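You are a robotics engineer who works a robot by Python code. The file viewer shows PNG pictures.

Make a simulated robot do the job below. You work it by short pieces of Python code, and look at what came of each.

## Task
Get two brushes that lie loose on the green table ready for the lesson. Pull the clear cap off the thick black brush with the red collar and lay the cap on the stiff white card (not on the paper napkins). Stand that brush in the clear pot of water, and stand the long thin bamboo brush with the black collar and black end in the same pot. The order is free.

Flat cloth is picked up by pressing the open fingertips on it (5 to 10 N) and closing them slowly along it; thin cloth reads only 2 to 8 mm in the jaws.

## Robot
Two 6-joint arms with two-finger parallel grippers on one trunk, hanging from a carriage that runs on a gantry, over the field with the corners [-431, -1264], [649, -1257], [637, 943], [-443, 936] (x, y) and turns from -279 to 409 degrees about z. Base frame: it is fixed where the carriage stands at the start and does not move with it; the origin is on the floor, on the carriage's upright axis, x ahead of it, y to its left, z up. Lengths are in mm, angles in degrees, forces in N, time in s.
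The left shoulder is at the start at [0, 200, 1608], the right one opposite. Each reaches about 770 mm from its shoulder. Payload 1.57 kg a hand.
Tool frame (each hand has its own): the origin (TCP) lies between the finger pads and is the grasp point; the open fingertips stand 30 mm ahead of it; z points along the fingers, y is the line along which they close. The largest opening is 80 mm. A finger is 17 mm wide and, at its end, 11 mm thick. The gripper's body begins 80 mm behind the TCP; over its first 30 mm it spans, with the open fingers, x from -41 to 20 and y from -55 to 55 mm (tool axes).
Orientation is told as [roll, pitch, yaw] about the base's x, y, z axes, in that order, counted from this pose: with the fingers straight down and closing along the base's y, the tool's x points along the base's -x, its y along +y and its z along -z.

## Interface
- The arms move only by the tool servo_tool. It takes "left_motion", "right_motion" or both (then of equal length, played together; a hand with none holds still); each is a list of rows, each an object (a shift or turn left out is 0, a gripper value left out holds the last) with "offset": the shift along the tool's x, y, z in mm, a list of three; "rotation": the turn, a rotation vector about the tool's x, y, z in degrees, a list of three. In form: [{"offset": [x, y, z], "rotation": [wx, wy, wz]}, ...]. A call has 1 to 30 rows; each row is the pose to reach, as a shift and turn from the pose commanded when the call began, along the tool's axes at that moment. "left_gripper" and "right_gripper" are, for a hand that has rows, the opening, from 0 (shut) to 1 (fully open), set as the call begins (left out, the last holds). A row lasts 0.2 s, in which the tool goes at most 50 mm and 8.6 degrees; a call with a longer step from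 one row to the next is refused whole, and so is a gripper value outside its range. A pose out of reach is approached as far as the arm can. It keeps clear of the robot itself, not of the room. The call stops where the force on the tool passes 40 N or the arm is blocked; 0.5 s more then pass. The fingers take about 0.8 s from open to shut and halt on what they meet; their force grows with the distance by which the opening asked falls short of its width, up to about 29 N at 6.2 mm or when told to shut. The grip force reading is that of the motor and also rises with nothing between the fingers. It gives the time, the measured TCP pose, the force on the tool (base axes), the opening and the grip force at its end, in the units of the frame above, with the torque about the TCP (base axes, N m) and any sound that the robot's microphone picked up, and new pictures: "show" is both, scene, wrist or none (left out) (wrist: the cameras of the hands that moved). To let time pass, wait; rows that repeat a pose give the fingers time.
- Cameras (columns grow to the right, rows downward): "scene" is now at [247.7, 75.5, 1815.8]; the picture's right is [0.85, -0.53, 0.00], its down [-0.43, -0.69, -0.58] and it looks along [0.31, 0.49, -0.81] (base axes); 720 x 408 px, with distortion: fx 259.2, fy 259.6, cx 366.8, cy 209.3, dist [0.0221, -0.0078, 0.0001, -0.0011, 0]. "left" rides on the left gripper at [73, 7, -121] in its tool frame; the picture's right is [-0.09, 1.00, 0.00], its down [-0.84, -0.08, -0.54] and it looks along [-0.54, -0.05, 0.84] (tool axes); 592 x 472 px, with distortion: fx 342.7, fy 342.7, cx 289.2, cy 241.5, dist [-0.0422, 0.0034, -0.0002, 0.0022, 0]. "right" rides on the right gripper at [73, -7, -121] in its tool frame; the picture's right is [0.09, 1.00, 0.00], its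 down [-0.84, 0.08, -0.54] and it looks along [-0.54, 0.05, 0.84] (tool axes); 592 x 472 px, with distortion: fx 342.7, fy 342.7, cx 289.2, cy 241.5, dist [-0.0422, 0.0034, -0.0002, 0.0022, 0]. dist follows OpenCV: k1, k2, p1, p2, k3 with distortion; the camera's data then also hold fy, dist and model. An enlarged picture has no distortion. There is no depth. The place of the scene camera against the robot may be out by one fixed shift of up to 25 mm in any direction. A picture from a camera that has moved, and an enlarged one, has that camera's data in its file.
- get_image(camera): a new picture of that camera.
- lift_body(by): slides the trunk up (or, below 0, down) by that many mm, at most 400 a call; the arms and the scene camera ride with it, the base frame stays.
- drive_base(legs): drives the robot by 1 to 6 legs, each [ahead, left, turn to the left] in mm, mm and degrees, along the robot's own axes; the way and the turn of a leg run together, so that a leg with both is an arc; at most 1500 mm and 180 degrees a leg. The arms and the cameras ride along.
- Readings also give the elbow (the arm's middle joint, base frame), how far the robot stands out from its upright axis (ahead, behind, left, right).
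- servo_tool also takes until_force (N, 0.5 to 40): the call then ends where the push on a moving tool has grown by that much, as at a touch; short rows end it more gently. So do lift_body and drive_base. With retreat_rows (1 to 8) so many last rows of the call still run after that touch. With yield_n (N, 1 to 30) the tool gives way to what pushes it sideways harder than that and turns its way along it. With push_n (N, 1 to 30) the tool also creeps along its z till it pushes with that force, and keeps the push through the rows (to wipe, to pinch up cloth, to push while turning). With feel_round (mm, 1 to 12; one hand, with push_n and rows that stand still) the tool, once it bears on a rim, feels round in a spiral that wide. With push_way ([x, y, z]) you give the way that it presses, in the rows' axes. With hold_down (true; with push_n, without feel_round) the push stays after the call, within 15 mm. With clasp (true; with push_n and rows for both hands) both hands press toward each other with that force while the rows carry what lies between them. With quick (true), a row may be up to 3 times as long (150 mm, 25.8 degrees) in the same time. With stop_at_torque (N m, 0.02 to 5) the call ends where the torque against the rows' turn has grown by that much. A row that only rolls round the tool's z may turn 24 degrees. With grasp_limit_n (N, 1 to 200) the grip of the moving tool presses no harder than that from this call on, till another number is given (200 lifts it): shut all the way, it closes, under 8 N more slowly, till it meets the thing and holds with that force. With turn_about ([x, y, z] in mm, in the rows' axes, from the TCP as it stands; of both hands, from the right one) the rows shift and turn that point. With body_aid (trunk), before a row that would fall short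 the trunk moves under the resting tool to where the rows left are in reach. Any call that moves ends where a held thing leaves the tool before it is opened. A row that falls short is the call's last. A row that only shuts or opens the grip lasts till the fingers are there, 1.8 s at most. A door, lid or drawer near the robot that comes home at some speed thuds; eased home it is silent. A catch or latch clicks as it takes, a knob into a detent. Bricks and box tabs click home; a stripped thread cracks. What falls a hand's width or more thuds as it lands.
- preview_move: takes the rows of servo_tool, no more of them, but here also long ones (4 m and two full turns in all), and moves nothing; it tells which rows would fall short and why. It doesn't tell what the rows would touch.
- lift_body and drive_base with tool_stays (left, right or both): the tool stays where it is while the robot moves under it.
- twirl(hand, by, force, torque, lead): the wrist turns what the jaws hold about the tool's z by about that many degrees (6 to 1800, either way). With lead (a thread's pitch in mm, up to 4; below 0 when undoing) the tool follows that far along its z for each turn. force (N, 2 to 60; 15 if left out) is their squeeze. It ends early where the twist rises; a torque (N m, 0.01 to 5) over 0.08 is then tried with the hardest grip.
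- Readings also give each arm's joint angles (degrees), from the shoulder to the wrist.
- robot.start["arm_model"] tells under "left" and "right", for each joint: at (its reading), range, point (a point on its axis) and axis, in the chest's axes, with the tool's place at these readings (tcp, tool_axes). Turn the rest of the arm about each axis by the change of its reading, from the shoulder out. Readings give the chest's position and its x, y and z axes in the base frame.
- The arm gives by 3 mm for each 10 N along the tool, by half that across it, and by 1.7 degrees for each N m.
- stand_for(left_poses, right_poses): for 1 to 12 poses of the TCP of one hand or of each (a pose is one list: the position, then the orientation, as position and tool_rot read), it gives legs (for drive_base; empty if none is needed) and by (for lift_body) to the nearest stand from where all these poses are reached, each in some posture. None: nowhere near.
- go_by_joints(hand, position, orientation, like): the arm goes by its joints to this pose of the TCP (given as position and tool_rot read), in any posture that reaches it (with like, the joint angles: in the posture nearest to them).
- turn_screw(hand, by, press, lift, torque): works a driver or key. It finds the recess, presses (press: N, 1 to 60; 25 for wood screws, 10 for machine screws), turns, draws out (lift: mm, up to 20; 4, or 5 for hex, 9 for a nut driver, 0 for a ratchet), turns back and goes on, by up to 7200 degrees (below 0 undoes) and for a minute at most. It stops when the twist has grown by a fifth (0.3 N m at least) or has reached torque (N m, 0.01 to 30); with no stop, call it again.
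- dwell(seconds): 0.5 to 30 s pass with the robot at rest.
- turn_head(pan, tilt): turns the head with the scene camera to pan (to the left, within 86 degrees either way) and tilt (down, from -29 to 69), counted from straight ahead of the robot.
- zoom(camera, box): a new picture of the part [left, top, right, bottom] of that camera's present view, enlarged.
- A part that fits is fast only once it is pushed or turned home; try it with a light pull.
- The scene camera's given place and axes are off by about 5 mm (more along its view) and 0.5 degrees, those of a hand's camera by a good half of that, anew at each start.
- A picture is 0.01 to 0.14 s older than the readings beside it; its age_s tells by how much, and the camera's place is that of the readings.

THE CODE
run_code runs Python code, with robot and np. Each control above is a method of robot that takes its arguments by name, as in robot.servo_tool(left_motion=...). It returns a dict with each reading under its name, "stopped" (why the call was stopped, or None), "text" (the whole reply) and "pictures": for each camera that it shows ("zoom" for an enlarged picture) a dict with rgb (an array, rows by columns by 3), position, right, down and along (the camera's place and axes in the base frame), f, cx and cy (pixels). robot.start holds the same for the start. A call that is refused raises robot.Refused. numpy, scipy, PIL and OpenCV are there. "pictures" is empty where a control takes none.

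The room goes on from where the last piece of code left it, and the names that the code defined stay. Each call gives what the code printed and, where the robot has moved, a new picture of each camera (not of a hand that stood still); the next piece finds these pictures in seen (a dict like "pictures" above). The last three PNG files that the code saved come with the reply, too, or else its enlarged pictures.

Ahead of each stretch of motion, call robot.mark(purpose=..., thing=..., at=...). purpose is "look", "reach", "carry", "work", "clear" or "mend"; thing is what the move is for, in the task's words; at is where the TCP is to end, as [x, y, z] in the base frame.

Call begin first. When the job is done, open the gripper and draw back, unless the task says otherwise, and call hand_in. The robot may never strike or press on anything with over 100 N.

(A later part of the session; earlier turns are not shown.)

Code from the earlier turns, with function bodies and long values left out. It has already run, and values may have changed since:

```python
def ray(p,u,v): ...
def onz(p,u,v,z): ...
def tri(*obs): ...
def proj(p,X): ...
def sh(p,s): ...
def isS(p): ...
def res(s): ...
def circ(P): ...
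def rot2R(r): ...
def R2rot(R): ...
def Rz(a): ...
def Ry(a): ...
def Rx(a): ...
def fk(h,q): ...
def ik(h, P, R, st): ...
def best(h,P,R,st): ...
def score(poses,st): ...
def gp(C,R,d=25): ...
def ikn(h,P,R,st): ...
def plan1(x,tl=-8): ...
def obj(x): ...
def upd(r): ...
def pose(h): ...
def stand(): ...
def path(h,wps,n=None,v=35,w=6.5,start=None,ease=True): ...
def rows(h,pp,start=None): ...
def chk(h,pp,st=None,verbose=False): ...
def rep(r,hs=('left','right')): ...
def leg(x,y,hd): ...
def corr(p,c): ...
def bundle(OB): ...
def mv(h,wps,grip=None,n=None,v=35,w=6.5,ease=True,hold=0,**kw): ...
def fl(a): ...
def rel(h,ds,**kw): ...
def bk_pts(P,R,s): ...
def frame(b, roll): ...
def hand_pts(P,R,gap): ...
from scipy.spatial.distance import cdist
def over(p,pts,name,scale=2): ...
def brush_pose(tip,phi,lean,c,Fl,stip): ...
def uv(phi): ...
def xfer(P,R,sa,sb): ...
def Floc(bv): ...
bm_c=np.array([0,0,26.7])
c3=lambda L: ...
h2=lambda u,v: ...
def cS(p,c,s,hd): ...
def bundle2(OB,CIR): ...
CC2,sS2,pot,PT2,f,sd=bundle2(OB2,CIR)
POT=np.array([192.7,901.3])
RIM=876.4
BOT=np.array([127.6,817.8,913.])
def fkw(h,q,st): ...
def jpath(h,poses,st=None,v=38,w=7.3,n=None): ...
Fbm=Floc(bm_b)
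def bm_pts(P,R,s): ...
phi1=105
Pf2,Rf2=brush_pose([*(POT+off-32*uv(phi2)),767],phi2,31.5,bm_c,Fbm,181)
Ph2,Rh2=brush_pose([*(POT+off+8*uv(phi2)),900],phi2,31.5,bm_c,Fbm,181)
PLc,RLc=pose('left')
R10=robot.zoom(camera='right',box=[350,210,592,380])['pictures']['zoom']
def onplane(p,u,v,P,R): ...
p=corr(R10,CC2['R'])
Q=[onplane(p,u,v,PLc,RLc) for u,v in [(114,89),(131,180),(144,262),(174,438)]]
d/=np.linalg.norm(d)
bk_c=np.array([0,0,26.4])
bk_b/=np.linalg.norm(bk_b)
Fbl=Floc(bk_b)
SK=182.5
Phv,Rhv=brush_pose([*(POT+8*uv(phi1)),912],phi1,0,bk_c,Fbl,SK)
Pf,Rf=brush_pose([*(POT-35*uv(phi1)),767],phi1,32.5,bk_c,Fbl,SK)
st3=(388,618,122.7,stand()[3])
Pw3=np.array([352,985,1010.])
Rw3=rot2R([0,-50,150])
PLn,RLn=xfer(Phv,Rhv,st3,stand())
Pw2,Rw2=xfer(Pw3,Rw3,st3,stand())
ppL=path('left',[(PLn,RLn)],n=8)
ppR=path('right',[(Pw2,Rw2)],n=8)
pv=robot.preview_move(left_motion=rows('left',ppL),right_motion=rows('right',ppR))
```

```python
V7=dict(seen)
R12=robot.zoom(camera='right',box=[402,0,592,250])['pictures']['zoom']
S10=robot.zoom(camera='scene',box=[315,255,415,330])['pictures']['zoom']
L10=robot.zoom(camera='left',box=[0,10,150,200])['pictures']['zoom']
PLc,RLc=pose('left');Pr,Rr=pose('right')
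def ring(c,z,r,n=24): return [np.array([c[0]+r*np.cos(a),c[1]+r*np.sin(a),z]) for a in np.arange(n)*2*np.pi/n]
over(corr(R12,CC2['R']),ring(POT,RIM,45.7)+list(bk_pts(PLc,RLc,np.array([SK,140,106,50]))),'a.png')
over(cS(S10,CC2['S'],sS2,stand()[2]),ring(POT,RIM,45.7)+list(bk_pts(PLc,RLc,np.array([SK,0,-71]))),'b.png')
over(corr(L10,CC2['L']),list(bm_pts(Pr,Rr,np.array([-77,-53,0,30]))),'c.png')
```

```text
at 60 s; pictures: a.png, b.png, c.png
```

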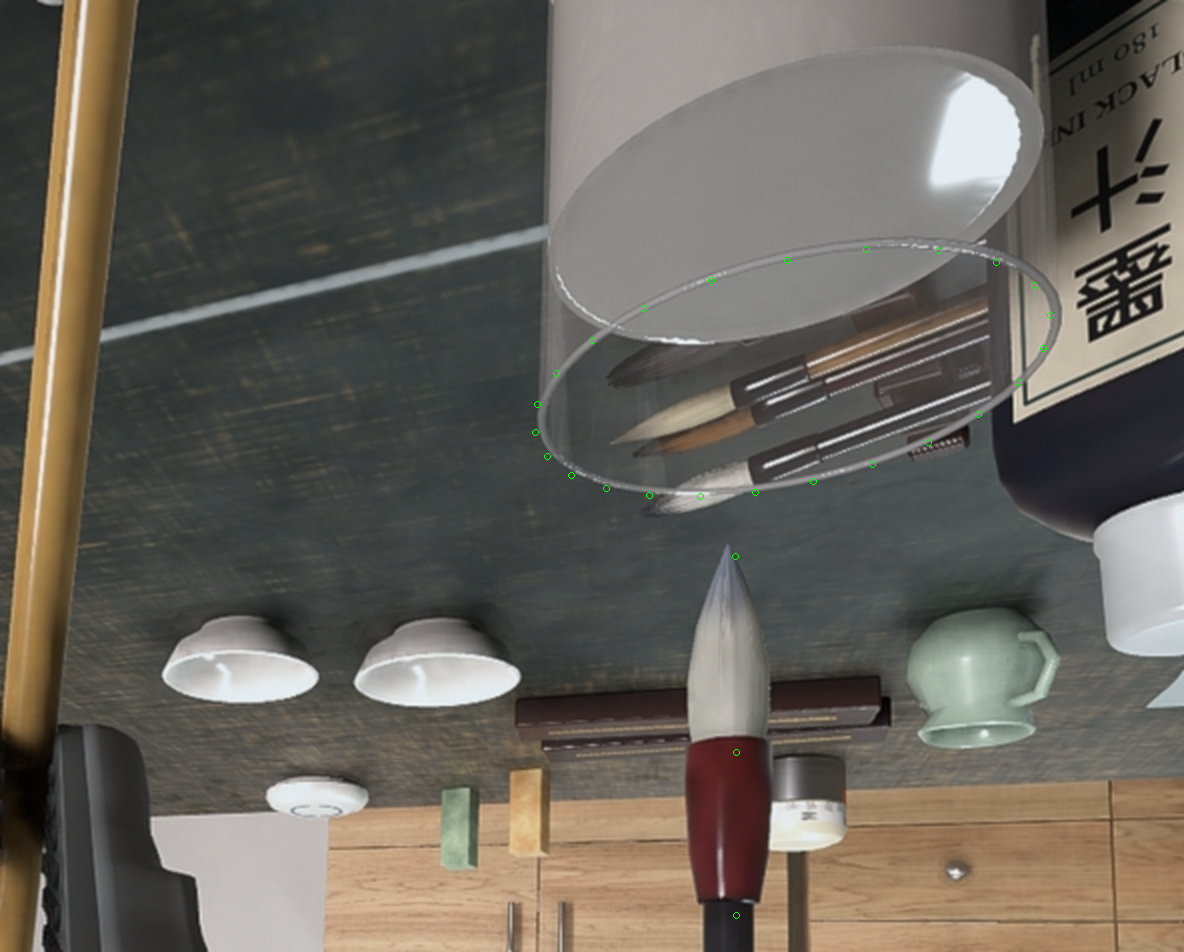

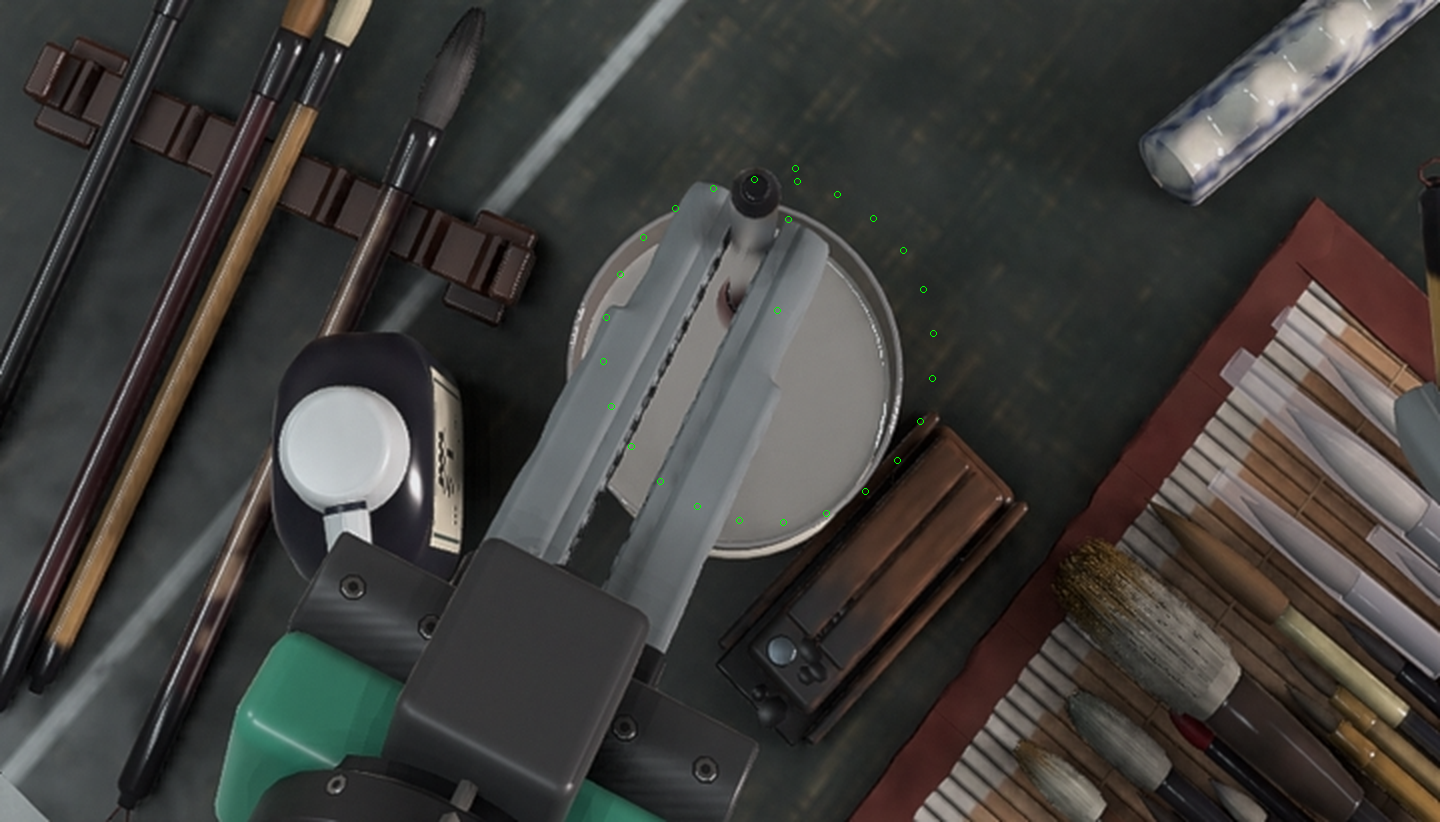

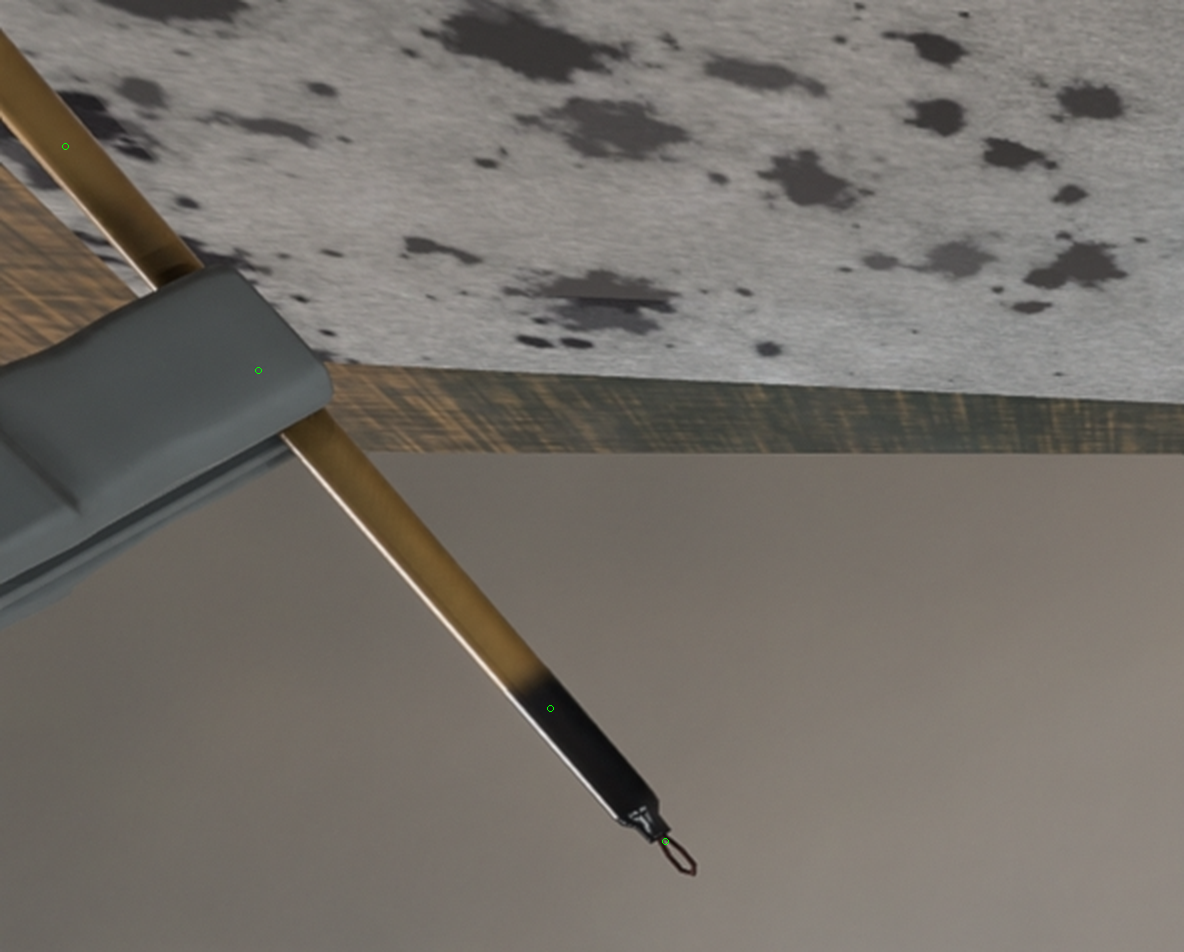

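```python
rim4=np.array([h2(u,v) for u,v in [(541,415),(560,372),(605,333),(680,292),(780,258),(890,243),(980,246),(1035,270),(1058,310),(1045,358),(990,407),(900,451),(810,479),(720,493),(640,492),(575,472),(548,447)]])
for z in (873,876,879): print(z,circ([onz(corr(R12,CC2['R']),u,v,z) for u,v in rim4]))
p=corr(R12,CC2['R']);Q=[onplane(p,*h2(u,v),PLc,RLc) for u,v in [(727,544),(728,738),(728,902)]];print([(q.round(1),(PLc+RLc@q).round(1)) for q in Q])
```

```text
873 (array([187.71, 899.71]), np.float64(46.555168984992186), np.float64(0.9613610997545692))
876 (array([193.2 , 900.09]), np.float64(45.668666333944024), np.float64(0.9430548797902532))
879 (array([198.69, 900.48]), np.float64(44.782163682907786), np.float64(0.9247486598344352))
[(array([159.3,  -0. , 121.5]), array([189.6, 909. , 907.2])), (array([122.8,  -0. , 100. ]), array([189.7, 908.9, 949.5])), (array([93. ,  0. , 82.7]), array([189.7, 909. , 984. ]))]
at 60 s; pictures: none, as the robot has not moved
```

```python
POT=np.array([193.6,901.2]);SK=184.5
def bkp(u,z,th): return brush_pose([*(POT+u*uv(phi1)),z],phi1,th,bk_c,Fbl,SK)
wps=[bkp(10,870,7),bkp(2,820,18),bkp(-21,781,29)]
pp=path('left',wps,v=20,w=4);chk('left',pp)
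def rimclear(P,R,fn,S,rad):
    s=np.arange(0,S,1.);B=fn(P,R,s);rr=np.linalg.norm(B[:,:2]-POT,axis=1);ra=rad(S-s)
    dd=np.where(B[:,2]<RIM,np.abs(45.5-rr),np.hypot(45.5-rr,B[:,2]-RIM))-0.8-ra;return round(dd.min(),1)
rad_bk=lambda t:np.interp(t,[0,20,43,60,77,78,300],[0.5,7,8.2,8,5.5,4.4,4.4])
for P,R in pp: print(bk_pts(P,R,np.array([SK]))[0].round(0),rimclear(P,R,bk_pts,SK,rad_bk),round(ikn('left',P,R,stand())[1],1),round(cdist(hand_pts(P,R,8),[BOT]).min()),round(cdist(hand_pts(P,R,8),np.vstack([hand_pts(Pr,Rr,6),bm_pts(Pr,Rr,np.arange(-80,0,5.))])).min()))
Pf,Rf=bkp(-31,767,32.3);print(rimclear(Pf,Rf,bk_pts,SK,rad_bk),ikn('left',Pf,Rf,stand()))
pv=robot.preview_move(left_motion=rows('left',pp));print(pv['text'])
if 'short' not in pv['text']:
    robot.mark(purpose='carry',thing='thick black brush with the red collar',at=fl(Pf))
    r=upd(robot.servo_tool(left_motion=rows('left',pp)));rep(r)
    R13=robot.zoom(camera='right',box=[362,0,592,250])['pictures']['zoom'];PLc,RLc=pose('left')
    over(corr(R13,CC2['R']),ring(POT,RIM,45.7)+list(bk_pts(PLc,RLc,np.array([SK,140,106,80,50,20,0,-69]))),'a.png')
```

```text
left rows 11 min joint margin 1.0 min reach margin 62.4 end q [-31.  13.   0.  70.  -8. -54.  16.]
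[190. 909. 899.] 42.6 7.0 191 129
[190. 910. 889.] 36.8 6.3 183 123
[191. 911. 876.] 30.8 5.6 174 116
[191. 911. 862.] 25.4 4.8 165 111
[191. 910. 848.] 21.6 3.9 155 107
[192. 908. 834.] 18.0 3.0 145 107
[193. 903. 820.] 15.9 2.1 137 107
[195. 897. 808.] 15.5 1.4 130 99
[196. 891. 797.] 12.7 1.1 123 91
[198. 886. 788.] 9.5 1.0 117 85
[199. 881. 781.] 6.7 1.2 113 83
1.0 (array([-30.07,  16.54,   0.  ,  62.11,  -7.22, -52.09,  15.57]), np.float64(2.9059134062156318), np.float64(45.45911162078653), np.float64(342.08980564756746))
every row is in reach
t 63.0 stopped None stand (389.2, 620.8, 122.6, 1506.2)
left [181.2, 954.9, 966.1] [0.0, -30.4, 105.0] F [-0.8, -0.1, -0.2] gap 8.1 28.8 q [-30.8, 13.0, 0.0, 70.8, -8.2, -54.3, 16.2]
right [352.8, 985.8, 1010.8] [0.3, -49.9, 149.7] F [-0.3, -0.3, -0.3] gap 5.9 28.7 q [14.5, -16.2, 0.0, 102.0, 40.6, -52.0, -57.6]
at 63 s; pictures: scene, left, a.png
```

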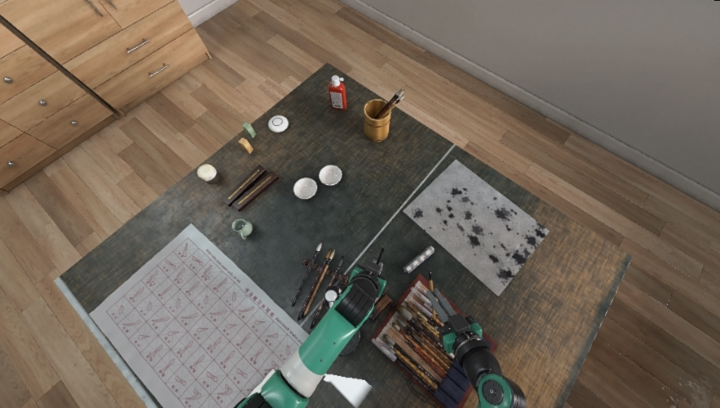

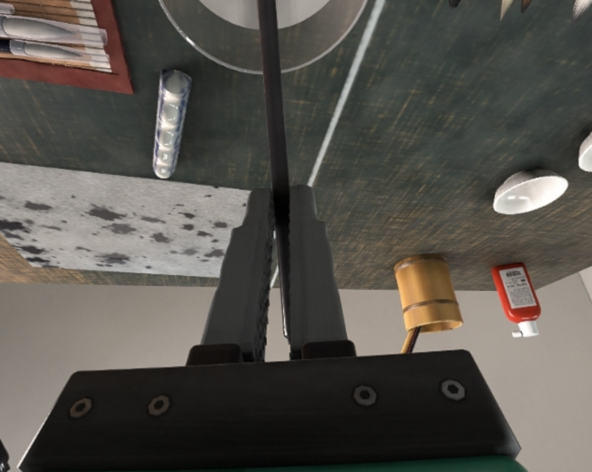

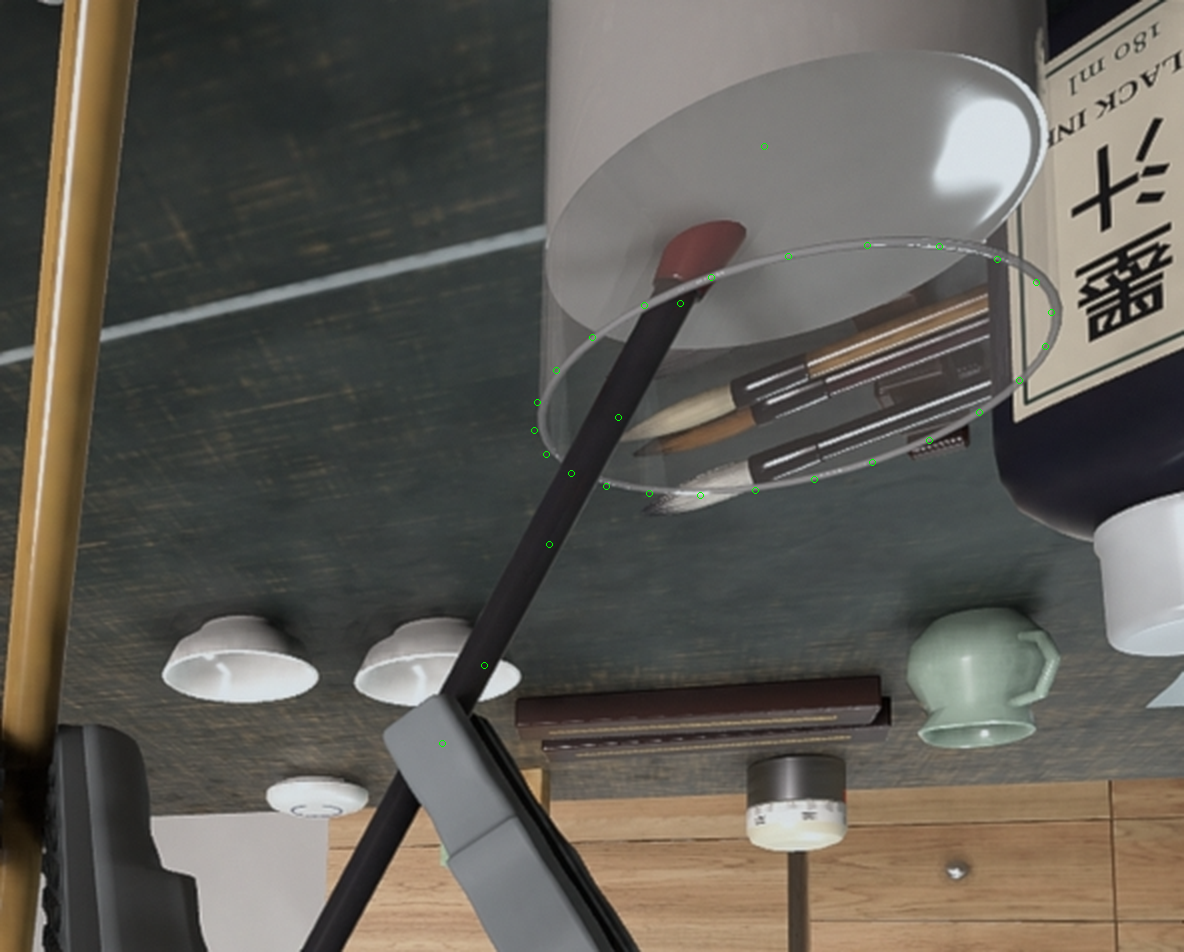

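```python
Pf,Rf=bkp(-32,765,31.9);print(rimclear(Pf,Rf,bk_pts,SK,rad_bk))
pp=path('left',[(Pf,Rf)],n=7,ease=False);chk('left',pp)
r=upd(robot.servo_tool(left_motion=rows('left',pp),until_force=2));rep(r,('left',))
R13=robot.zoom(camera='right',box=[362,0,592,250])['pictures']['zoom'];PLc,RLc=pose('left');print(bk_pts(PLc,RLc,np.array([SK])),rimclear(PLc,RLc,bk_pts,SK,rad_bk))
over(corr(R13,CC2['R']),ring(POT,RIM,45.7)+list(bk_pts(PLc,RLc,np.array([SK,140,106,80,50,20,0,-69]))),'a.png')
```

```text
1.7
left rows 7 min joint margin 1.1 min reach margin 46.4 end q [-30.  16.   0.  63.  -7. -52.  16.]
t 64.7 stopped stopped in row 6 (left hand): the force on the tool changed by as much as was asked; the commanded pose now lies on the row's line, as far along as the tool got stand (389.2, 620.8, 122.6, 1506.1)
left [180.2, 953.2, 954.3] [-0.3, -28.9, 105.1] F [0.0, 0.0, 0.0] gap 8.1 29.4 q [-30.3, 14.3, 0.0, 66.6, -7.5, -52.9, 15.9]
[[202.04 874.67 772.59]] 4.8
at 65 s; pictures: scene, left, a.png
```

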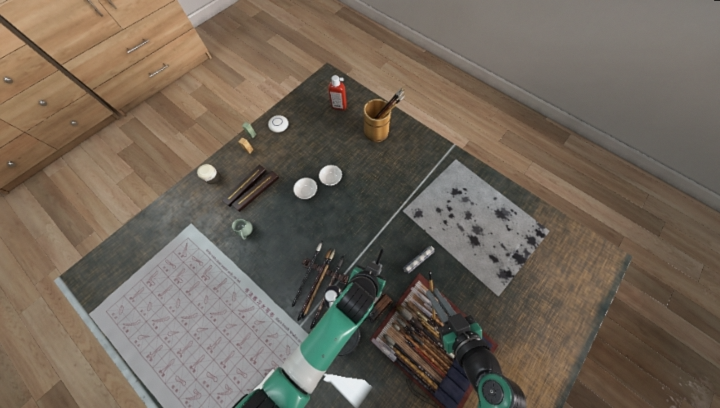

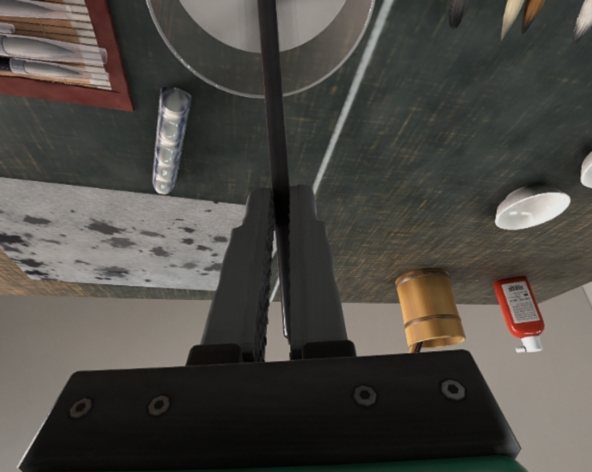

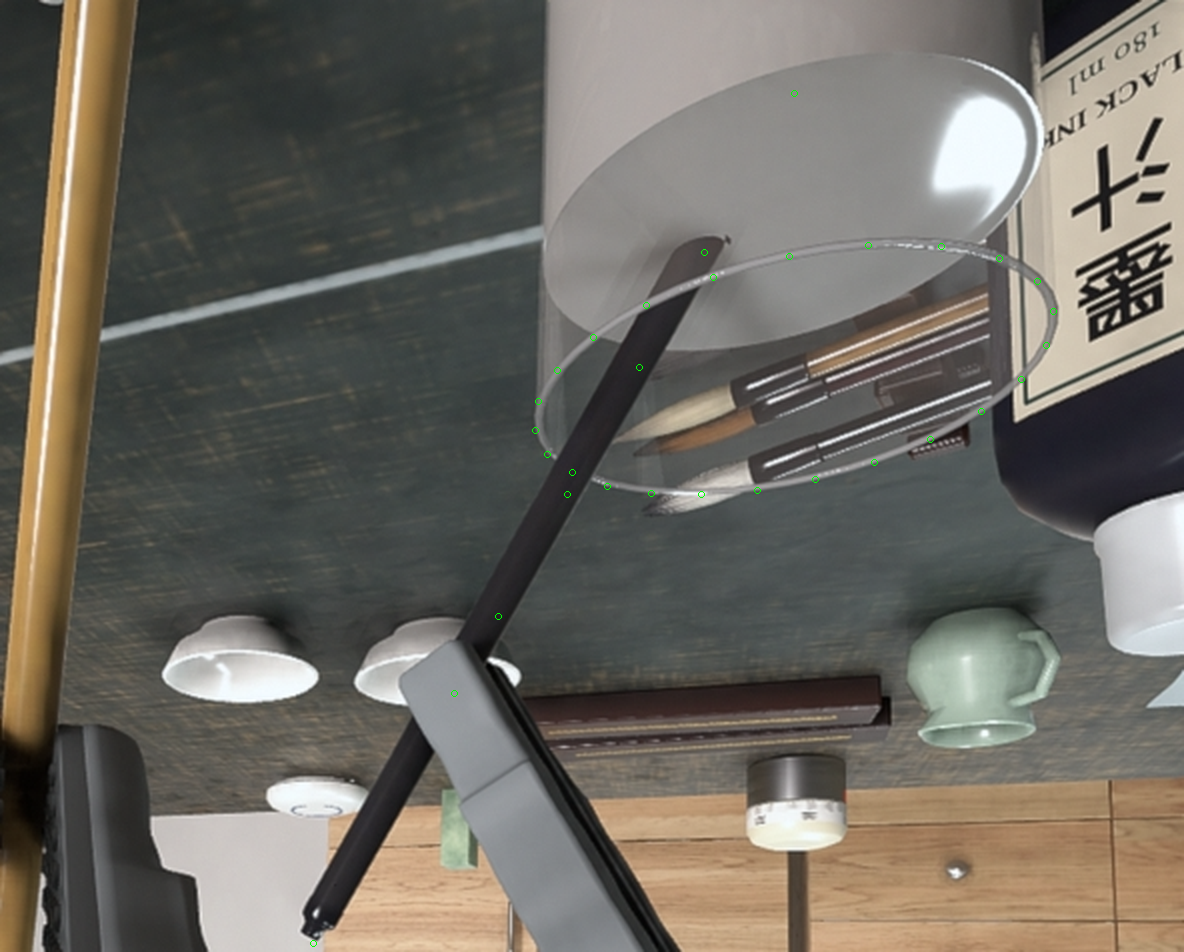

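```python
PLc,RLc=pose('left');zt=RLc[:,2]
robot.mark(purpose='clear',thing='thick black brush with the red collar',at=fl(PLc-45*zt))
pp=[(PLc,RLc)]*3+path('left',[(PLc-40*zt+np.array([0,0,-4]),RLc@Ry(8) if (RLc@Ry(8))[2,2]>RLc[2,2] else RLc@Ry(-8))],n=5);chk('left',pp,verbose=True)
pv=robot.preview_move(left_motion=rows('left',pp));print(pv['text'])
```

```text
[180. 953. 954.] [-30.  14.   0.  66.  -7. -53.  16.] 2.2 54.1
   [180. 953. 954.] [-30.  14.   0.  66.  -7. -53.  16.] 2.2 54.1
   [180. 953. 954.] [-30.  14.   0.  66.  -7. -53.  16.] 2.2 54.1
   [181. 950. 959.] [-31.  13.   0.  70.  -8. -53.  16.] 1.9 60.9
   [182. 946. 966.] [-31.  10.   0.  74.  -8. -53.  17.] 1.8 70.0
   [183. 942. 974.] [-31.   8.   0.  78.  -9. -53.  17.] 1.9 79.6
   [184. 938. 980.] [-32.   6.   0.  81. -10. -53.  18.] 2.2 88.1
   [185. 934. 985.] [-32.   4.   0.  84. -11. -52.  18.] 2.5 94.2
left rows 8 min joint margin 1.8 min reach margin 54.1 end q [-32.   4.   0.  84. -11. -52.  18.]
every row is in reach
at 65 s; pictures: scene
```

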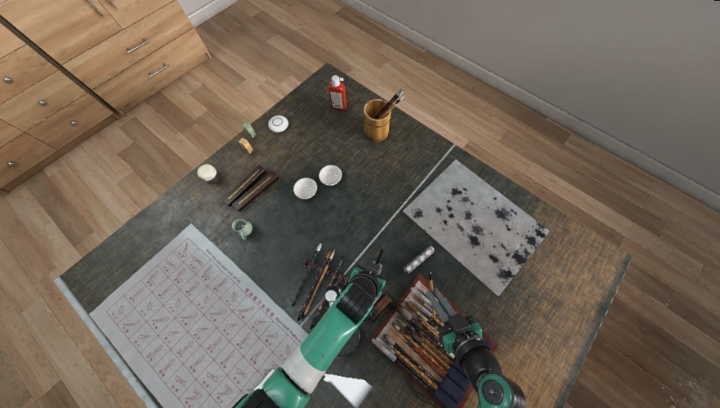

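```python
P1,R1_=pp[-1]
Prest=np.array([0,775,1025.]);Rrest=rot2R([0,-56,120]);print(ikn('left',Prest,Rrest,stand()))
pp=[(PLc,RLc)]*3+path('left',[(P1,R1_),(np.array([150,880,1030.]),rot2R([0,-51,108])),(Prest,Rrest)],v=30,w=5);chk('left',pp)
B1=bk_pts(PLc,RLc,np.arange(-72,SK,4.))
print([(round(cdist(hand_pts(P,R,30),B1).min()),round(cdist(hand_pts(P,R,30),[BOT]).min()),round(cdist(hand_pts(P,R,30),ring(POT,RIM,46)).min())) for P,R in pp])
pv=robot.preview_move(left_motion=rows('left',pp));print(pv['text'])
if 'short' not in pv['text']:
    robot.mark(purpose='clear',thing='thick black brush with the red collar',at=fl(Prest))
    r=upd(robot.servo_tool(left_motion=rows('left',pp),left_gripper=0.42));rep(r,('left',))
    R14=robot.zoom(camera='right',box=[362,0,592,250])['pictures']['zoom']
    S11=robot.zoom(camera='scene',box=[320,235,430,320])['pictures']['zoom']
```

```text
(array([ 19.3 , -19.15,   0.  , 103.06,  33.1 , -34.49, -40.92]), np.float64(20.511423625202383), np.float64(151.36985527030475), np.float64(162.3788687122877))
left rows 17 min joint margin 1.7 min reach margin 54.1 end q [ 19. -19.   0. 103.  33. -34. -41.]
[(15, 107, 50), (15, 107, 50), (15, 107, 50), (13, 114, 60), (20, 119, 71), (33, 125, 85), (48, 125, 102), (67, 122, 119), (85, 117, 129), (101, 111, 129), (119, 107, 130), (140, 103, 136), (161, 103, 145), (183, 109, 158), (204, 119, 173), (223, 133, 188), (240, 146, 202)]
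every row is in reach
t 68.8 stopped None stand (389.2, 620.8, 122.6, 1506.2)
left [0.5, 775.7, 1026.0] [0.4, -56.1, 119.5] F [-0.1, 0.2, 0.0] gap 34.0 0.1 q [19.0, -19.3, 0.0, 103.4, 32.5, -34.4, -40.4]
at 69 s; pictures: scene, left, 114_zoom.png, 115_zoom.png
```

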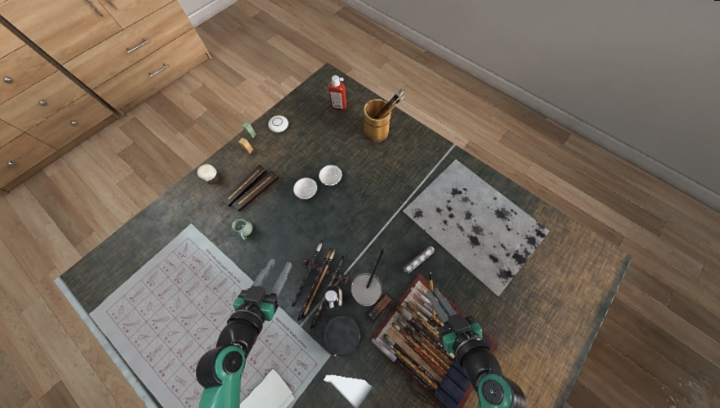

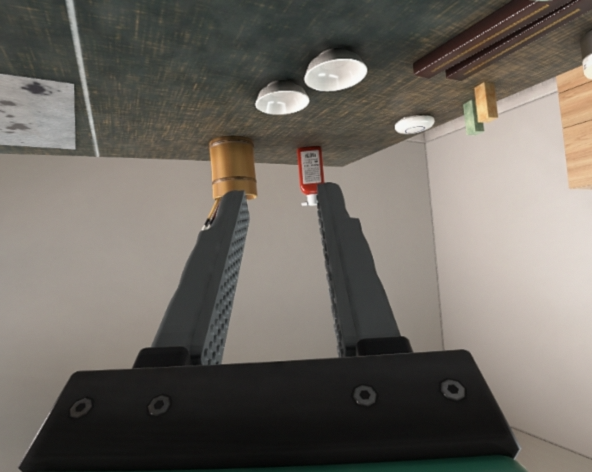

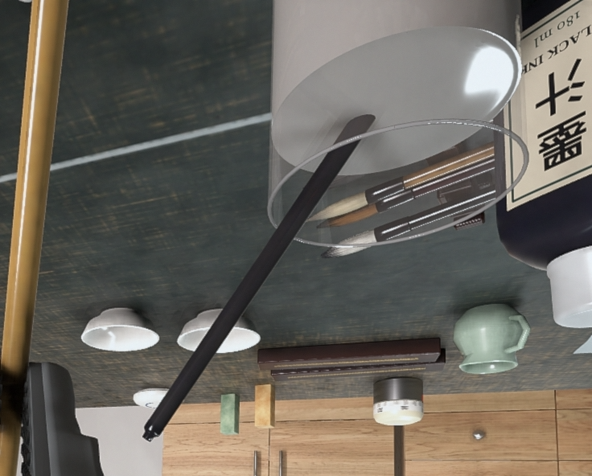

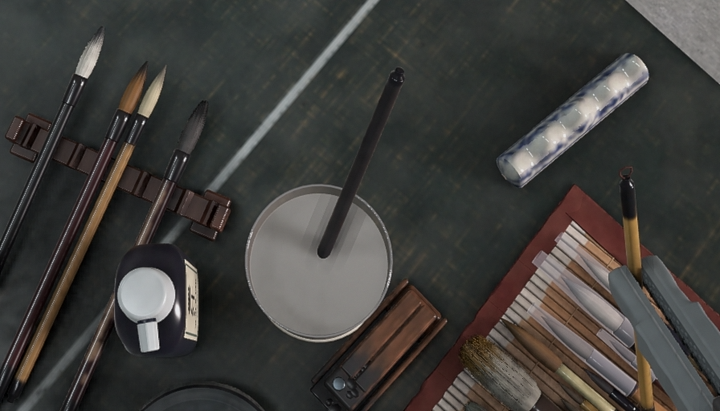

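```python
pS=cS(S11,CC2['S'],sS2,stand()[2]);pR=corr(R14,CC2['R'])
c,rr,e=circ([onz(pS,u,v,RIM) for u,v in [(246,260),(265,208),(318,185),(370,205),(392,258),(372,315),(320,338),(268,316)]]);print(c,rr,e)
pS['position']=pS['position']+np.r_[POT-c,0]
Xb,e1=tri((pS,397,75),(pR,150,435));Xw,e2=tri((pS,324,252),(pR,360,122));print(Xb,e1,Xw,e2)
d1=(Xw-Xb)/np.linalg.norm(Xw-Xb);T1=Xb+d1*254;print('tip',T1,'lean',np.degrees(np.arccos(-d1[2])),'az',np.degrees(np.arctan2(-d1[1],-d1[0])))
t1=np.arange(0,256,2.);B1=T1-np.outer(t1,d1);r1=rad_bk(t1)
print('at rim',np.linalg.norm((T1-d1*(RIM-T1[2])/(-d1[2]))[:2]-POT))
SM=181.;sm=np.arange(-77,SM+1,2.);rad_bm=lambda t:np.interp(t,[0,15,31,66,67,300],[0.5,4.2,5,4.6,3.7,3.7]);r2=rad_bm(SM-sm)
def cl12(P,R): return (cdist(bm_pts(P,R,sm),B1)-r2[:,None]-r1[None]).min()
def bmp(phi,off,u,z,th): return brush_pose([*(POT+off*uv(phi+90)+u*uv(phi)),z],phi,th,bm_c,Fbm,SM)
res_=[]
for phi in (150,160,170,180):
  for off in (8,12,16,20):
    for u in (-24,-30,-34):
        if np.hypot(off,u)>38: continue
        ur=np.sqrt(38.0**2-off**2);th=np.degrees(np.arctan2(ur-u,RIM-768));P,R=bmp(phi,off,u,768,th)
        H=hand_pts(P,R,30);a=ikn('right',P,R,stand())
        print(phi,off,u,round(th,1),'B1',round(cl12(P,R),1),'rim',rimclear(P,R,bm_pts,SM,rad_bm),'hand-B1',round(cdist(H,B1).min()),'hand-pot',round(cdist(H,ring(POT,RIM,46)).min()),'bottle',round(cdist(np.vstack([H,bm_pts(P,R,sm)]),[BOT]).min()),a[0].round(0),round(a[2]))
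```

```text
[189.88 891.36] 45.95398799917162 0.4892696539299166
[ 166.63 1003.49  971.6 ] [0.1, 0.1] [190.96 909.59 838.82] [0.5, 0.5]
tip [204.22 858.45 766.51] lean 36.15080093480394 az 104.53144559528829
at rim 36.236834220105514
150 8 -24 29.4 B1 -5.9 rim 2.1 hand-B1 30 hand-pot 44 bottle 77 [-36.   7.   0.  52. -66.  -8.  71.] 29
150 8 -30 31.8 B1 -9.0 rim 1.9 hand-B1 29 hand-pot 41 bottle 76 [-36.   8.   0.  53. -46. -10.  51.] 30
150 8 -34 33.3 B1 -10.9 rim 1.8 hand-B1 28 hand-pot 39 bottle 76 [-36.   8.   0.  53. -37. -11.  42.] 30
150 12 -24 29.0 B1 -6.7 rim 2.2 hand-B1 33 hand-pot 44 bottle 73 [-37.   7.   0.  52. -72.  -9.  77.] 29
150 12 -30 31.4 B1 -10.2 rim 2.0 hand-B1 32 hand-pot 41 bottle 73 [-37.   8.   0.  53. -51. -10.  56.] 30
150 12 -34 32.9 B1 -12.4 rim 1.9 hand-B1 32 hand-pot 38 bottle 72 [-37.   8.   0.  53. -42. -11.  47.] 30
150 16 -24 28.3 B1 -7.1 rim 2.2 hand-B1 37 hand-pot 44 bottle 69 [-38.   7.   0.  52. -79.  -9.  84.] 29
150 16 -30 30.7 B1 -10.8 rim 2.1 hand-B1 36 hand-pot 41 bottle 69 [-38.   7.   0.  53. -57. -10.  63.] 30
150 16 -34 32.3 B1 -11.8 rim 2.0 hand-B1 35 hand-pot 39 bottle 68 [-38.   8.   0.  54. -47. -12.  53.] 31
150 20 -24 27.5 B1 -6.7 rim 2.4 hand-B1 40 hand-pot 45 bottle 65 [-39.   6.   0.  52. -86. -10.  93.] 29
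150 20 -30 29.9 B1 -11.1 rim 2.2 hand-B1 39 hand-pot 42 bottle 65 [-39.   7.   0.  53. -65. -11.  71.] 31
160 8 -24 29.4 B1 -6.9 rim 2.1 hand-B1 38 hand-pot 44 bottle 70 [-31.   7.   0.  53.  59.  -7. -63.] 30
160 8 -30 31.8 B1 -10.0 rim 1.9 hand-B1 37 hand-pot 41 bottle 69 [-31.   8.   0.  54.  38.  -9. -41.] 31
160 8 -34 33.3 B1 -11.8 rim 1.8 hand-B1 36 hand-pot 38 bottle 69 [-31.   8.   0.  54.  30. -10. -33.] 31
160 12 -24 29.0 B1 -8.3 rim 2.2 hand-B1 41 hand-pot 45 bottle 66 [-32.   7.   0.  53.  61.  -6. -64.] 31
160 12 -30 31.4 B1 -11.4 rim 2.0 hand-B1 40 hand-pot 41 bottle 65 [-32.   7.   0.  54.  36.  -8. -39.] 32
160 12 -34 32.9 B1 -11.9 rim 1.9 hand-B1 40 hand-pot 39 bottle 65 [-32.   8.   0.  54.  28. -10. -31.] 32
160 16 -24 28.3 B1 -9.4 rim 2.2 hand-B1 45 hand-pot 44 bottle 62 [-32.   6.   0.  54.  66.  -5. -69.] 31
160 16 -30 30.7 B1 -12.8 rim 2.1 hand-B1 44 hand-pot 41 bottle 61 [-32.   6.   0.  55.  36.  -7. -38.] 32
160 16 -34 32.3 B1 -10.7 rim 2.0 hand-B1 43 hand-pot 39 bottle 61 [-33.   7.   0.  55.  26.  -9. -29.] 33
160 20 -24 27.5 B1 -10.2 rim 2.4 hand-B1 48 hand-pot 45 bottle 58 [-33.   5.   0.  54.  81.  -4. -83.] 32
160 20 -30 29.9 B1 -11.0 rim 2.2 hand-B1 47 hand-pot 42 bottle 57 [-33.   6.   0.  55.  37.  -6. -39.] 33
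170 8 -24 29.4 B1 -8.1 rim 2.1 hand-B1 45 hand-pot 44 bottle 60 [-25.   8.   0.  51.  76. -19. -88.] 27
170 8 -30 31.8 B1 -10.9 rim 1.9 hand-B1 44 hand-pot 41 bottle 60 [-26.   9.   0.  52.  65. -19. -77.] 29
170 8 -34 33.3 B1 -12.5 rim 1.8 hand-B1 44 hand-pot 38 bottle 60 [-26.   9.   0.  52.  59. -20. -71.] 29
170 12 -24 29.0 B1 -9.7 rim 2.2 hand-B1 49 hand-pot 44 bottle 57 [-26.   7.   0.  52.  77. -19. -89.] 28
170 12 -30 31.4 B1 -12.3 rim 2.0 hand-B1 48 hand-pot 41 bottle 56 [-26.   8.   0.  53.  66. -19. -77.] 30
170 12 -34 32.9 B1 -10.8 rim 1.9 hand-B1 47 hand-pot 38 bottle 56 [-27.   8.   0.  53.  60. -19. -71.] 30
170 16 -24 28.3 B1 -11.7 rim 2.2 hand-B1 52 hand-pot 45 bottle 53 [-26.   7.   0.  53.  80. -18. -91.] 29
170 16 -30 30.7 B1 -11.0 rim 2.1 hand-B1 51 hand-pot 41 bottle 52 [-27.   7.   0.  54.  68. -18. -79.] 31
170 16 -34 32.3 B1 -9.0 rim 2.0 hand-B1 50 hand-pot 39 bottle 52 [-27.   8.   0.  54.  61. -19. -72.] 32
170 20 -24 27.5 B1 -11.9 rim 2.4 hand-B1 55 hand-pot 45 bottle 49 [-27.   6.   0.  53.  84. -18. -94.] 31
170 20 -30 29.9 B1 -9.1 rim 2.2 hand-B1 54 hand-pot 42 bottle 48 [-27.   6.   0.  54.  71. -18. -81.] 32
180 8 -24 29.4 B1 -9.3 rim 2.1 hand-B1 52 hand-pot 44 bottle 50 [-20.  11.   0.  47.  77. -31. -98.] 22
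180 8 -30 31.8 B1 -11.6 rim 1.9 hand-B1 51 hand-pot 41 bottle 49 [-21.  11.   0.  48.  71. -31. -91.] 23
180 8 -34 33.3 B1 -11.4 rim 1.8 hand-B1 50 hand-pot 39 bottle 50 [-22.  12.   0.  49.  67. -31. -87.] 24
180 12 -24 29.0 B1 -11.3 rim 2.2 hand-B1 55 hand-pot 44 bottle 46 [-21.  10.   0.  48.  78. -31. -98.] 23
180 12 -30 31.4 B1 -11.4 rim 2.0 hand-B1 54 hand-pot 41 bottle 46 [-21.  10.   0.  49.  71. -30. -91.] 24
180 12 -34 32.9 B1 -9.7 rim 1.9 hand-B1 53 hand-pot 38 bottle 46 [-22.  11.   0.  50.  67. -30. -87.] 25
180 16 -24 28.3 B1 -12.1 rim 2.2 hand-B1 57 hand-pot 44 bottle 42 [-21.   9.   0.  49.  79. -31. -99.] 24
180 16 -30 30.7 B1 -9.2 rim 2.1 hand-B1 56 hand-pot 41 bottle 42 [-22.   9.   0.  50.  72. -30. -92.] 26
180 16 -34 32.3 B1 -7.3 rim 2.0 hand-B1 56 hand-pot 39 bottle 42 [-22.  10.   0.  51.  68. -30. -87.] 27
180 20 -24 27.5 B1 -10.3 rim 2.4 hand-B1 60 hand-pot 45 bottle 39 [ -21.    8.    0.   50.   81.  -31. -101.] 26
180 20 -30 29.9 B1 -7.1 rim 2.2 hand-B1 59 hand-pot 42 bottle 38 [-22.   8.   0.  51.  74. -30. -93.] 28
at 69 s; pictures: none, as the robot has not moved
```

```python
out=[]
for phi in (145,155,165,175):
  for off in (-8,-4,0,4,8,12):
    for u in (0,-6,-12,-18,-24):
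        ur=np.sqrt(37.0**2-off**2);th=np.degrees(np.arctan2(ur-u,RIM-768));P,R=bmp(phi,off,u,768,th)
        H=hand_pts(P,R,30);a=ikn('right',P,R,stand());c=cl12(P,R)
        if c>2: print(phi,off,u,round(th,1),'B1',round(c,1),'rim',rimclear(P,R,bm_pts,SM,rad_bm),'hand-B1',round(cdist(H,B1).min()),'hand-pot',round(cdist(H,ring(POT,RIM,46)).min()),'bottle',round(cdist(np.vstack([H,bm_pts(P,R,sm)]),[BOT]).min()),'low',round(H[:,2].min()),a[0].round(0),round(a[2]))
```

```text
145 -8 0 18.4 B1 5.2 rim 3.6 hand-B1 14 hand-pot 55 bottle 94 low 901 [-37.   7.   0.  44.  41.  21. -33.] 18
145 -8 -6 21.2 B1 4.0 rim 3.5 hand-B1 13 hand-pot 53 bottle 94 low 906 [-37.   6.   0.  48.  52.  17. -44.] 22
145 -8 -12 23.9 B1 2.5 rim 3.3 hand-B1 13 hand-pot 50 bottle 93 low 910 [-36.   6.   0.  50.  67.  14. -60.] 25
145 -4 0 18.7 B1 7.3 rim 3.6 hand-B1 17 hand-pot 56 bottle 91 low 902 [-38.   7.   0.  44.  44.  21. -36.] 18
145 -4 -6 21.5 B1 5.4 rim 3.4 hand-B1 17 hand-pot 53 bottle 91 low 907 [-38.   7.   0.  47.  55.  17. -47.] 22
145 -4 -12 24.2 B1 3.1 rim 3.3 hand-B1 16 hand-pot 51 bottle 90 low 911 [-37.   7.   0.  50.  70.  14. -62.] 25
145 0 0 18.8 B1 8.2 rim 3.5 hand-B1 21 hand-pot 56 bottle 88 low 902 [-39.   7.   0.  44.  46.  22. -37.] 17
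145 0 -6 21.6 B1 5.2 rim 3.4 hand-B1 21 hand-pot 53 bottle 88 low 907 [-39.   7.   0.  47.  57.  18. -48.] 21
145 0 -12 24.3 B1 2.3 rim 3.3 hand-B1 20 hand-pot 51 bottle 87 low 911 [-38.   7.   0.  49.  71.  15. -63.] 24
145 4 0 18.7 B1 8.1 rim 3.6 hand-B1 25 hand-pot 55 bottle 84 low 902 [-40.   8.   0.  43.  47.  23. -38.] 17
145 4 -6 21.5 B1 4.8 rim 3.4 hand-B1 24 hand-pot 53 bottle 84 low 907 [-40.   7.   0.  47.  58.  18. -49.] 21
145 8 0 18.4 B1 8.1 rim 3.6 hand-B1 28 hand-pot 55 bottle 80 low 901 [-41.   8.   0.  42.  48.  24. -38.] 16
145 8 -6 21.2 B1 4.6 rim 3.5 hand-B1 28 hand-pot 53 bottle 80 low 906 [-41.   7.   0.  46.  58.  19. -49.] 20
145 12 0 17.9 B1 8.4 rim 3.6 hand-B1 32 hand-pot 56 bottle 77 low 900 [-42.   8.   0.  41.  48.  25. -37.] 15
145 12 -6 20.7 B1 5.1 rim 3.5 hand-B1 31 hand-pot 53 bottle 77 low 905 [-42.   7.   0.  45.  58.  21. -48.] 19
155 -8 0 18.4 B1 7.9 rim 3.6 hand-B1 23 hand-pot 55 bottle 90 low 901 [-30.   6.   0.  45.  -9.  17.   7.] 19
155 -8 -6 21.2 B1 6.1 rim 3.5 hand-B1 22 hand-pot 53 bottle 90 low 906 [-30.   6.   0.  48. -12.  11.  11.] 23
155 -8 -12 23.9 B1 4.1 rim 3.3 hand-B1 22 hand-pot 50 bottle 90 low 910 [-30.   6.   0.  50. -21.   6.  20.] 26
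155 -8 -18 26.5 B1 2.2 rim 3.1 hand-B1 21 hand-pot 47 bottle 89 low 914 [-30.   6.   0.  52. -57.   3.  56.] 28
155 -4 0 18.7 B1 8.5 rim 3.6 hand-B1 27 hand-pot 55 bottle 87 low 902 [-31.   6.   0.  45.  -6.  16.   5.] 19
155 -4 -6 21.5 B1 5.7 rim 3.4 hand-B1 26 hand-pot 53 bottle 86 low 907 [-31.   6.   0.  48.  -8.  11.   7.] 23
155 -4 -12 24.2 B1 3.0 rim 3.3 hand-B1 25 hand-pot 50 bottle 86 low 911 [-31.   6.   0.  50. -15.   6.  14.] 26
155 0 0 18.8 B1 8.0 rim 3.5 hand-B1 30 hand-pot 56 bottle 83 low 902 [-32.   6.   0.  45.  -2.  16.   2.] 19
155 0 -6 21.6 B1 4.9 rim 3.4 hand-B1 30 hand-pot 53 bottle 82 low 907 [-32.   6.   0.  48.  -4.  10.   3.] 23
155 4 0 18.7 B1 7.3 rim 3.6 hand-B1 34 hand-pot 56 bottle 79 low 902 [-33.   6.   0.  45.   1.  16.  -1.] 19
155 4 -6 21.5 B1 3.9 rim 3.4 hand-B1 33 hand-pot 53 bottle 79 low 907 [-33.   6.   0.  48.   1.  11.  -1.] 23
155 8 0 18.4 B1 6.9 rim 3.6 hand-B1 37 hand-pot 55 bottle 75 low 901 [-34.   6.   0.  45.   4.  17.  -3.] 19
155 8 -6 21.2 B1 3.4 rim 3.5 hand-B1 37 hand-pot 53 bottle 75 low 906 [-34.   6.   0.  48.   6.  11.  -5.] 23
155 12 0 17.9 B1 7.1 rim 3.6 hand-B1 41 hand-pot 56 bottle 71 low 900 [-35.   6.   0.  45.   7.  18.  -6.] 18
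155 12 -6 20.7 B1 3.4 rim 3.5 hand-B1 40 hand-pot 53 bottle 71 low 905 [-35.   6.   0.  48.  10.  12.  -9.] 23
165 -8 0 18.4 B1 9.1 rim 3.6 hand-B1 31 hand-pot 56 bottle 83 low 901 [-22.   8.   0.  42. -50.  25.  39.] 15
165 -8 -6 21.2 B1 6.8 rim 3.5 hand-B1 30 hand-pot 53 bottle 82 low 906 [-23.   8.   0.  46. -60.  20.  50.] 20
165 -8 -12 23.9 B1 4.4 rim 3.3 hand-B1 30 hand-pot 51 bottle 82 low 910 [-23.   8.   0.  48. -73.  18.  63.] 23
165 -8 -18 26.5 B1 2.2 rim 3.1 hand-B1 29 hand-pot 48 bottle 81 low 914 [-24.   8.   0.  50. -88.  16.  78.] 25
165 -4 0 18.7 B1 8.4 rim 3.6 hand-B1 35 hand-pot 56 bottle 79 low 902 [-23.   8.   0.  43. -49.  23.  39.] 16
165 -4 -6 21.5 B1 5.6 rim 3.4 hand-B1 34 hand-pot 53 bottle 78 low 907 [-24.   7.   0.  46. -60.  19.  51.] 20
165 -4 -12 24.2 B1 2.9 rim 3.3 hand-B1 33 hand-pot 50 bottle 78 low 911 [-24.   7.   0.  49. -74.  17.  64.] 24
165 0 0 18.8 B1 7.4 rim 3.5 hand-B1 38 hand-pot 56 bottle 75 low 902 [-24.   8.   0.  43. -48.  23.  39.] 17
165 0 -6 21.6 B1 4.3 rim 3.4 hand-B1 37 hand-pot 53 bottle 75 low 907 [-25.   7.   0.  47. -59.  19.  50.] 21
165 4 0 18.7 B1 6.3 rim 3.6 hand-B1 41 hand-pot 56 bottle 71 low 902 [-25.   7.   0.  44. -46.  22.  37.] 17
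165 4 -6 21.5 B1 2.9 rim 3.4 hand-B1 41 hand-pot 53 bottle 71 low 907 [-26.   7.   0.  47. -57.  18.  49.] 21
165 8 0 18.4 B1 5.7 rim 3.6 hand-B1 45 hand-pot 56 bottle 67 low 901 [-26.   7.   0.  44. -44.  22.  35.] 18
165 8 -6 21.2 B1 2.1 rim 3.5 hand-B1 44 hand-pot 53 bottle 67 low 906 [-26.   6.   0.  47. -55.  18.  47.] 22
165 12 0 17.9 B1 5.3 rim 3.6 hand-B1 48 hand-pot 56 bottle 64 low 900 [-27.   6.   0.  44. -41.  22.  33.] 18
175 -8 0 18.4 B1 9.4 rim 3.6 hand-B1 38 hand-pot 55 bottle 73 low 901 [-16.  13.   0.  35. -68.  36.  47.] 8
175 -8 -6 21.2 B1 6.8 rim 3.5 hand-B1 37 hand-pot 53 bottle 72 low 906 [-17.  12.   0.  39. -76.  33.  56.] 13
175 -8 -12 23.9 B1 4.4 rim 3.3 hand-B1 37 hand-pot 50 bottle 72 low 910 [-18.  11.   0.  43. -84.  30.  65.] 16
175 -8 -18 26.5 B1 2.2 rim 3.1 hand-B1 36 hand-pot 47 bottle 71 low 914 [ -19.   11.    0.   45.   88.  -29. -106.] 19
175 -4 0 18.7 B1 8.0 rim 3.6 hand-B1 41 hand-pot 56 bottle 69 low 902 [-17.  12.   0.  36. -68.  35.  48.] 10
175 -4 -6 21.5 B1 5.2 rim 3.4 hand-B1 41 hand-pot 53 bottle 68 low 907 [-18.  11.   0.  41. -76.  32.  58.] 14
175 -4 -12 24.2 B1 2.6 rim 3.3 hand-B1 40 hand-pot 51 bottle 68 low 911 [-19.  11.   0.  44. -85.  29.  67.] 17
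175 0 0 18.8 B1 6.5 rim 3.5 hand-B1 44 hand-pot 56 bottle 65 low 902 [-18.  11.   0.  37. -68.  34.  49.] 11
175 0 -6 21.6 B1 3.5 rim 3.4 hand-B1 44 hand-pot 53 bottle 64 low 907 [-19.  10.   0.  42. -76.  31.  58.] 15
175 4 0 18.7 B1 5.1 rim 3.6 hand-B1 48 hand-pot 55 bottle 61 low 902 [-18.  11.   0.  38. -68.  34.  49.] 12
175 8 0 18.4 B1 4.2 rim 3.6 hand-B1 51 hand-pot 55 bottle 58 low 901 [-19.  10.   0.  39. -67.  34.  49.] 12
175 12 0 17.9 B1 3.2 rim 3.6 hand-B1 54 hand-pot 56 bottle 54 low 900 [-20.   9.   0.  40. -65.  34.  47.] 13
at 69 s; pictures: none, as the robot has not moved
```

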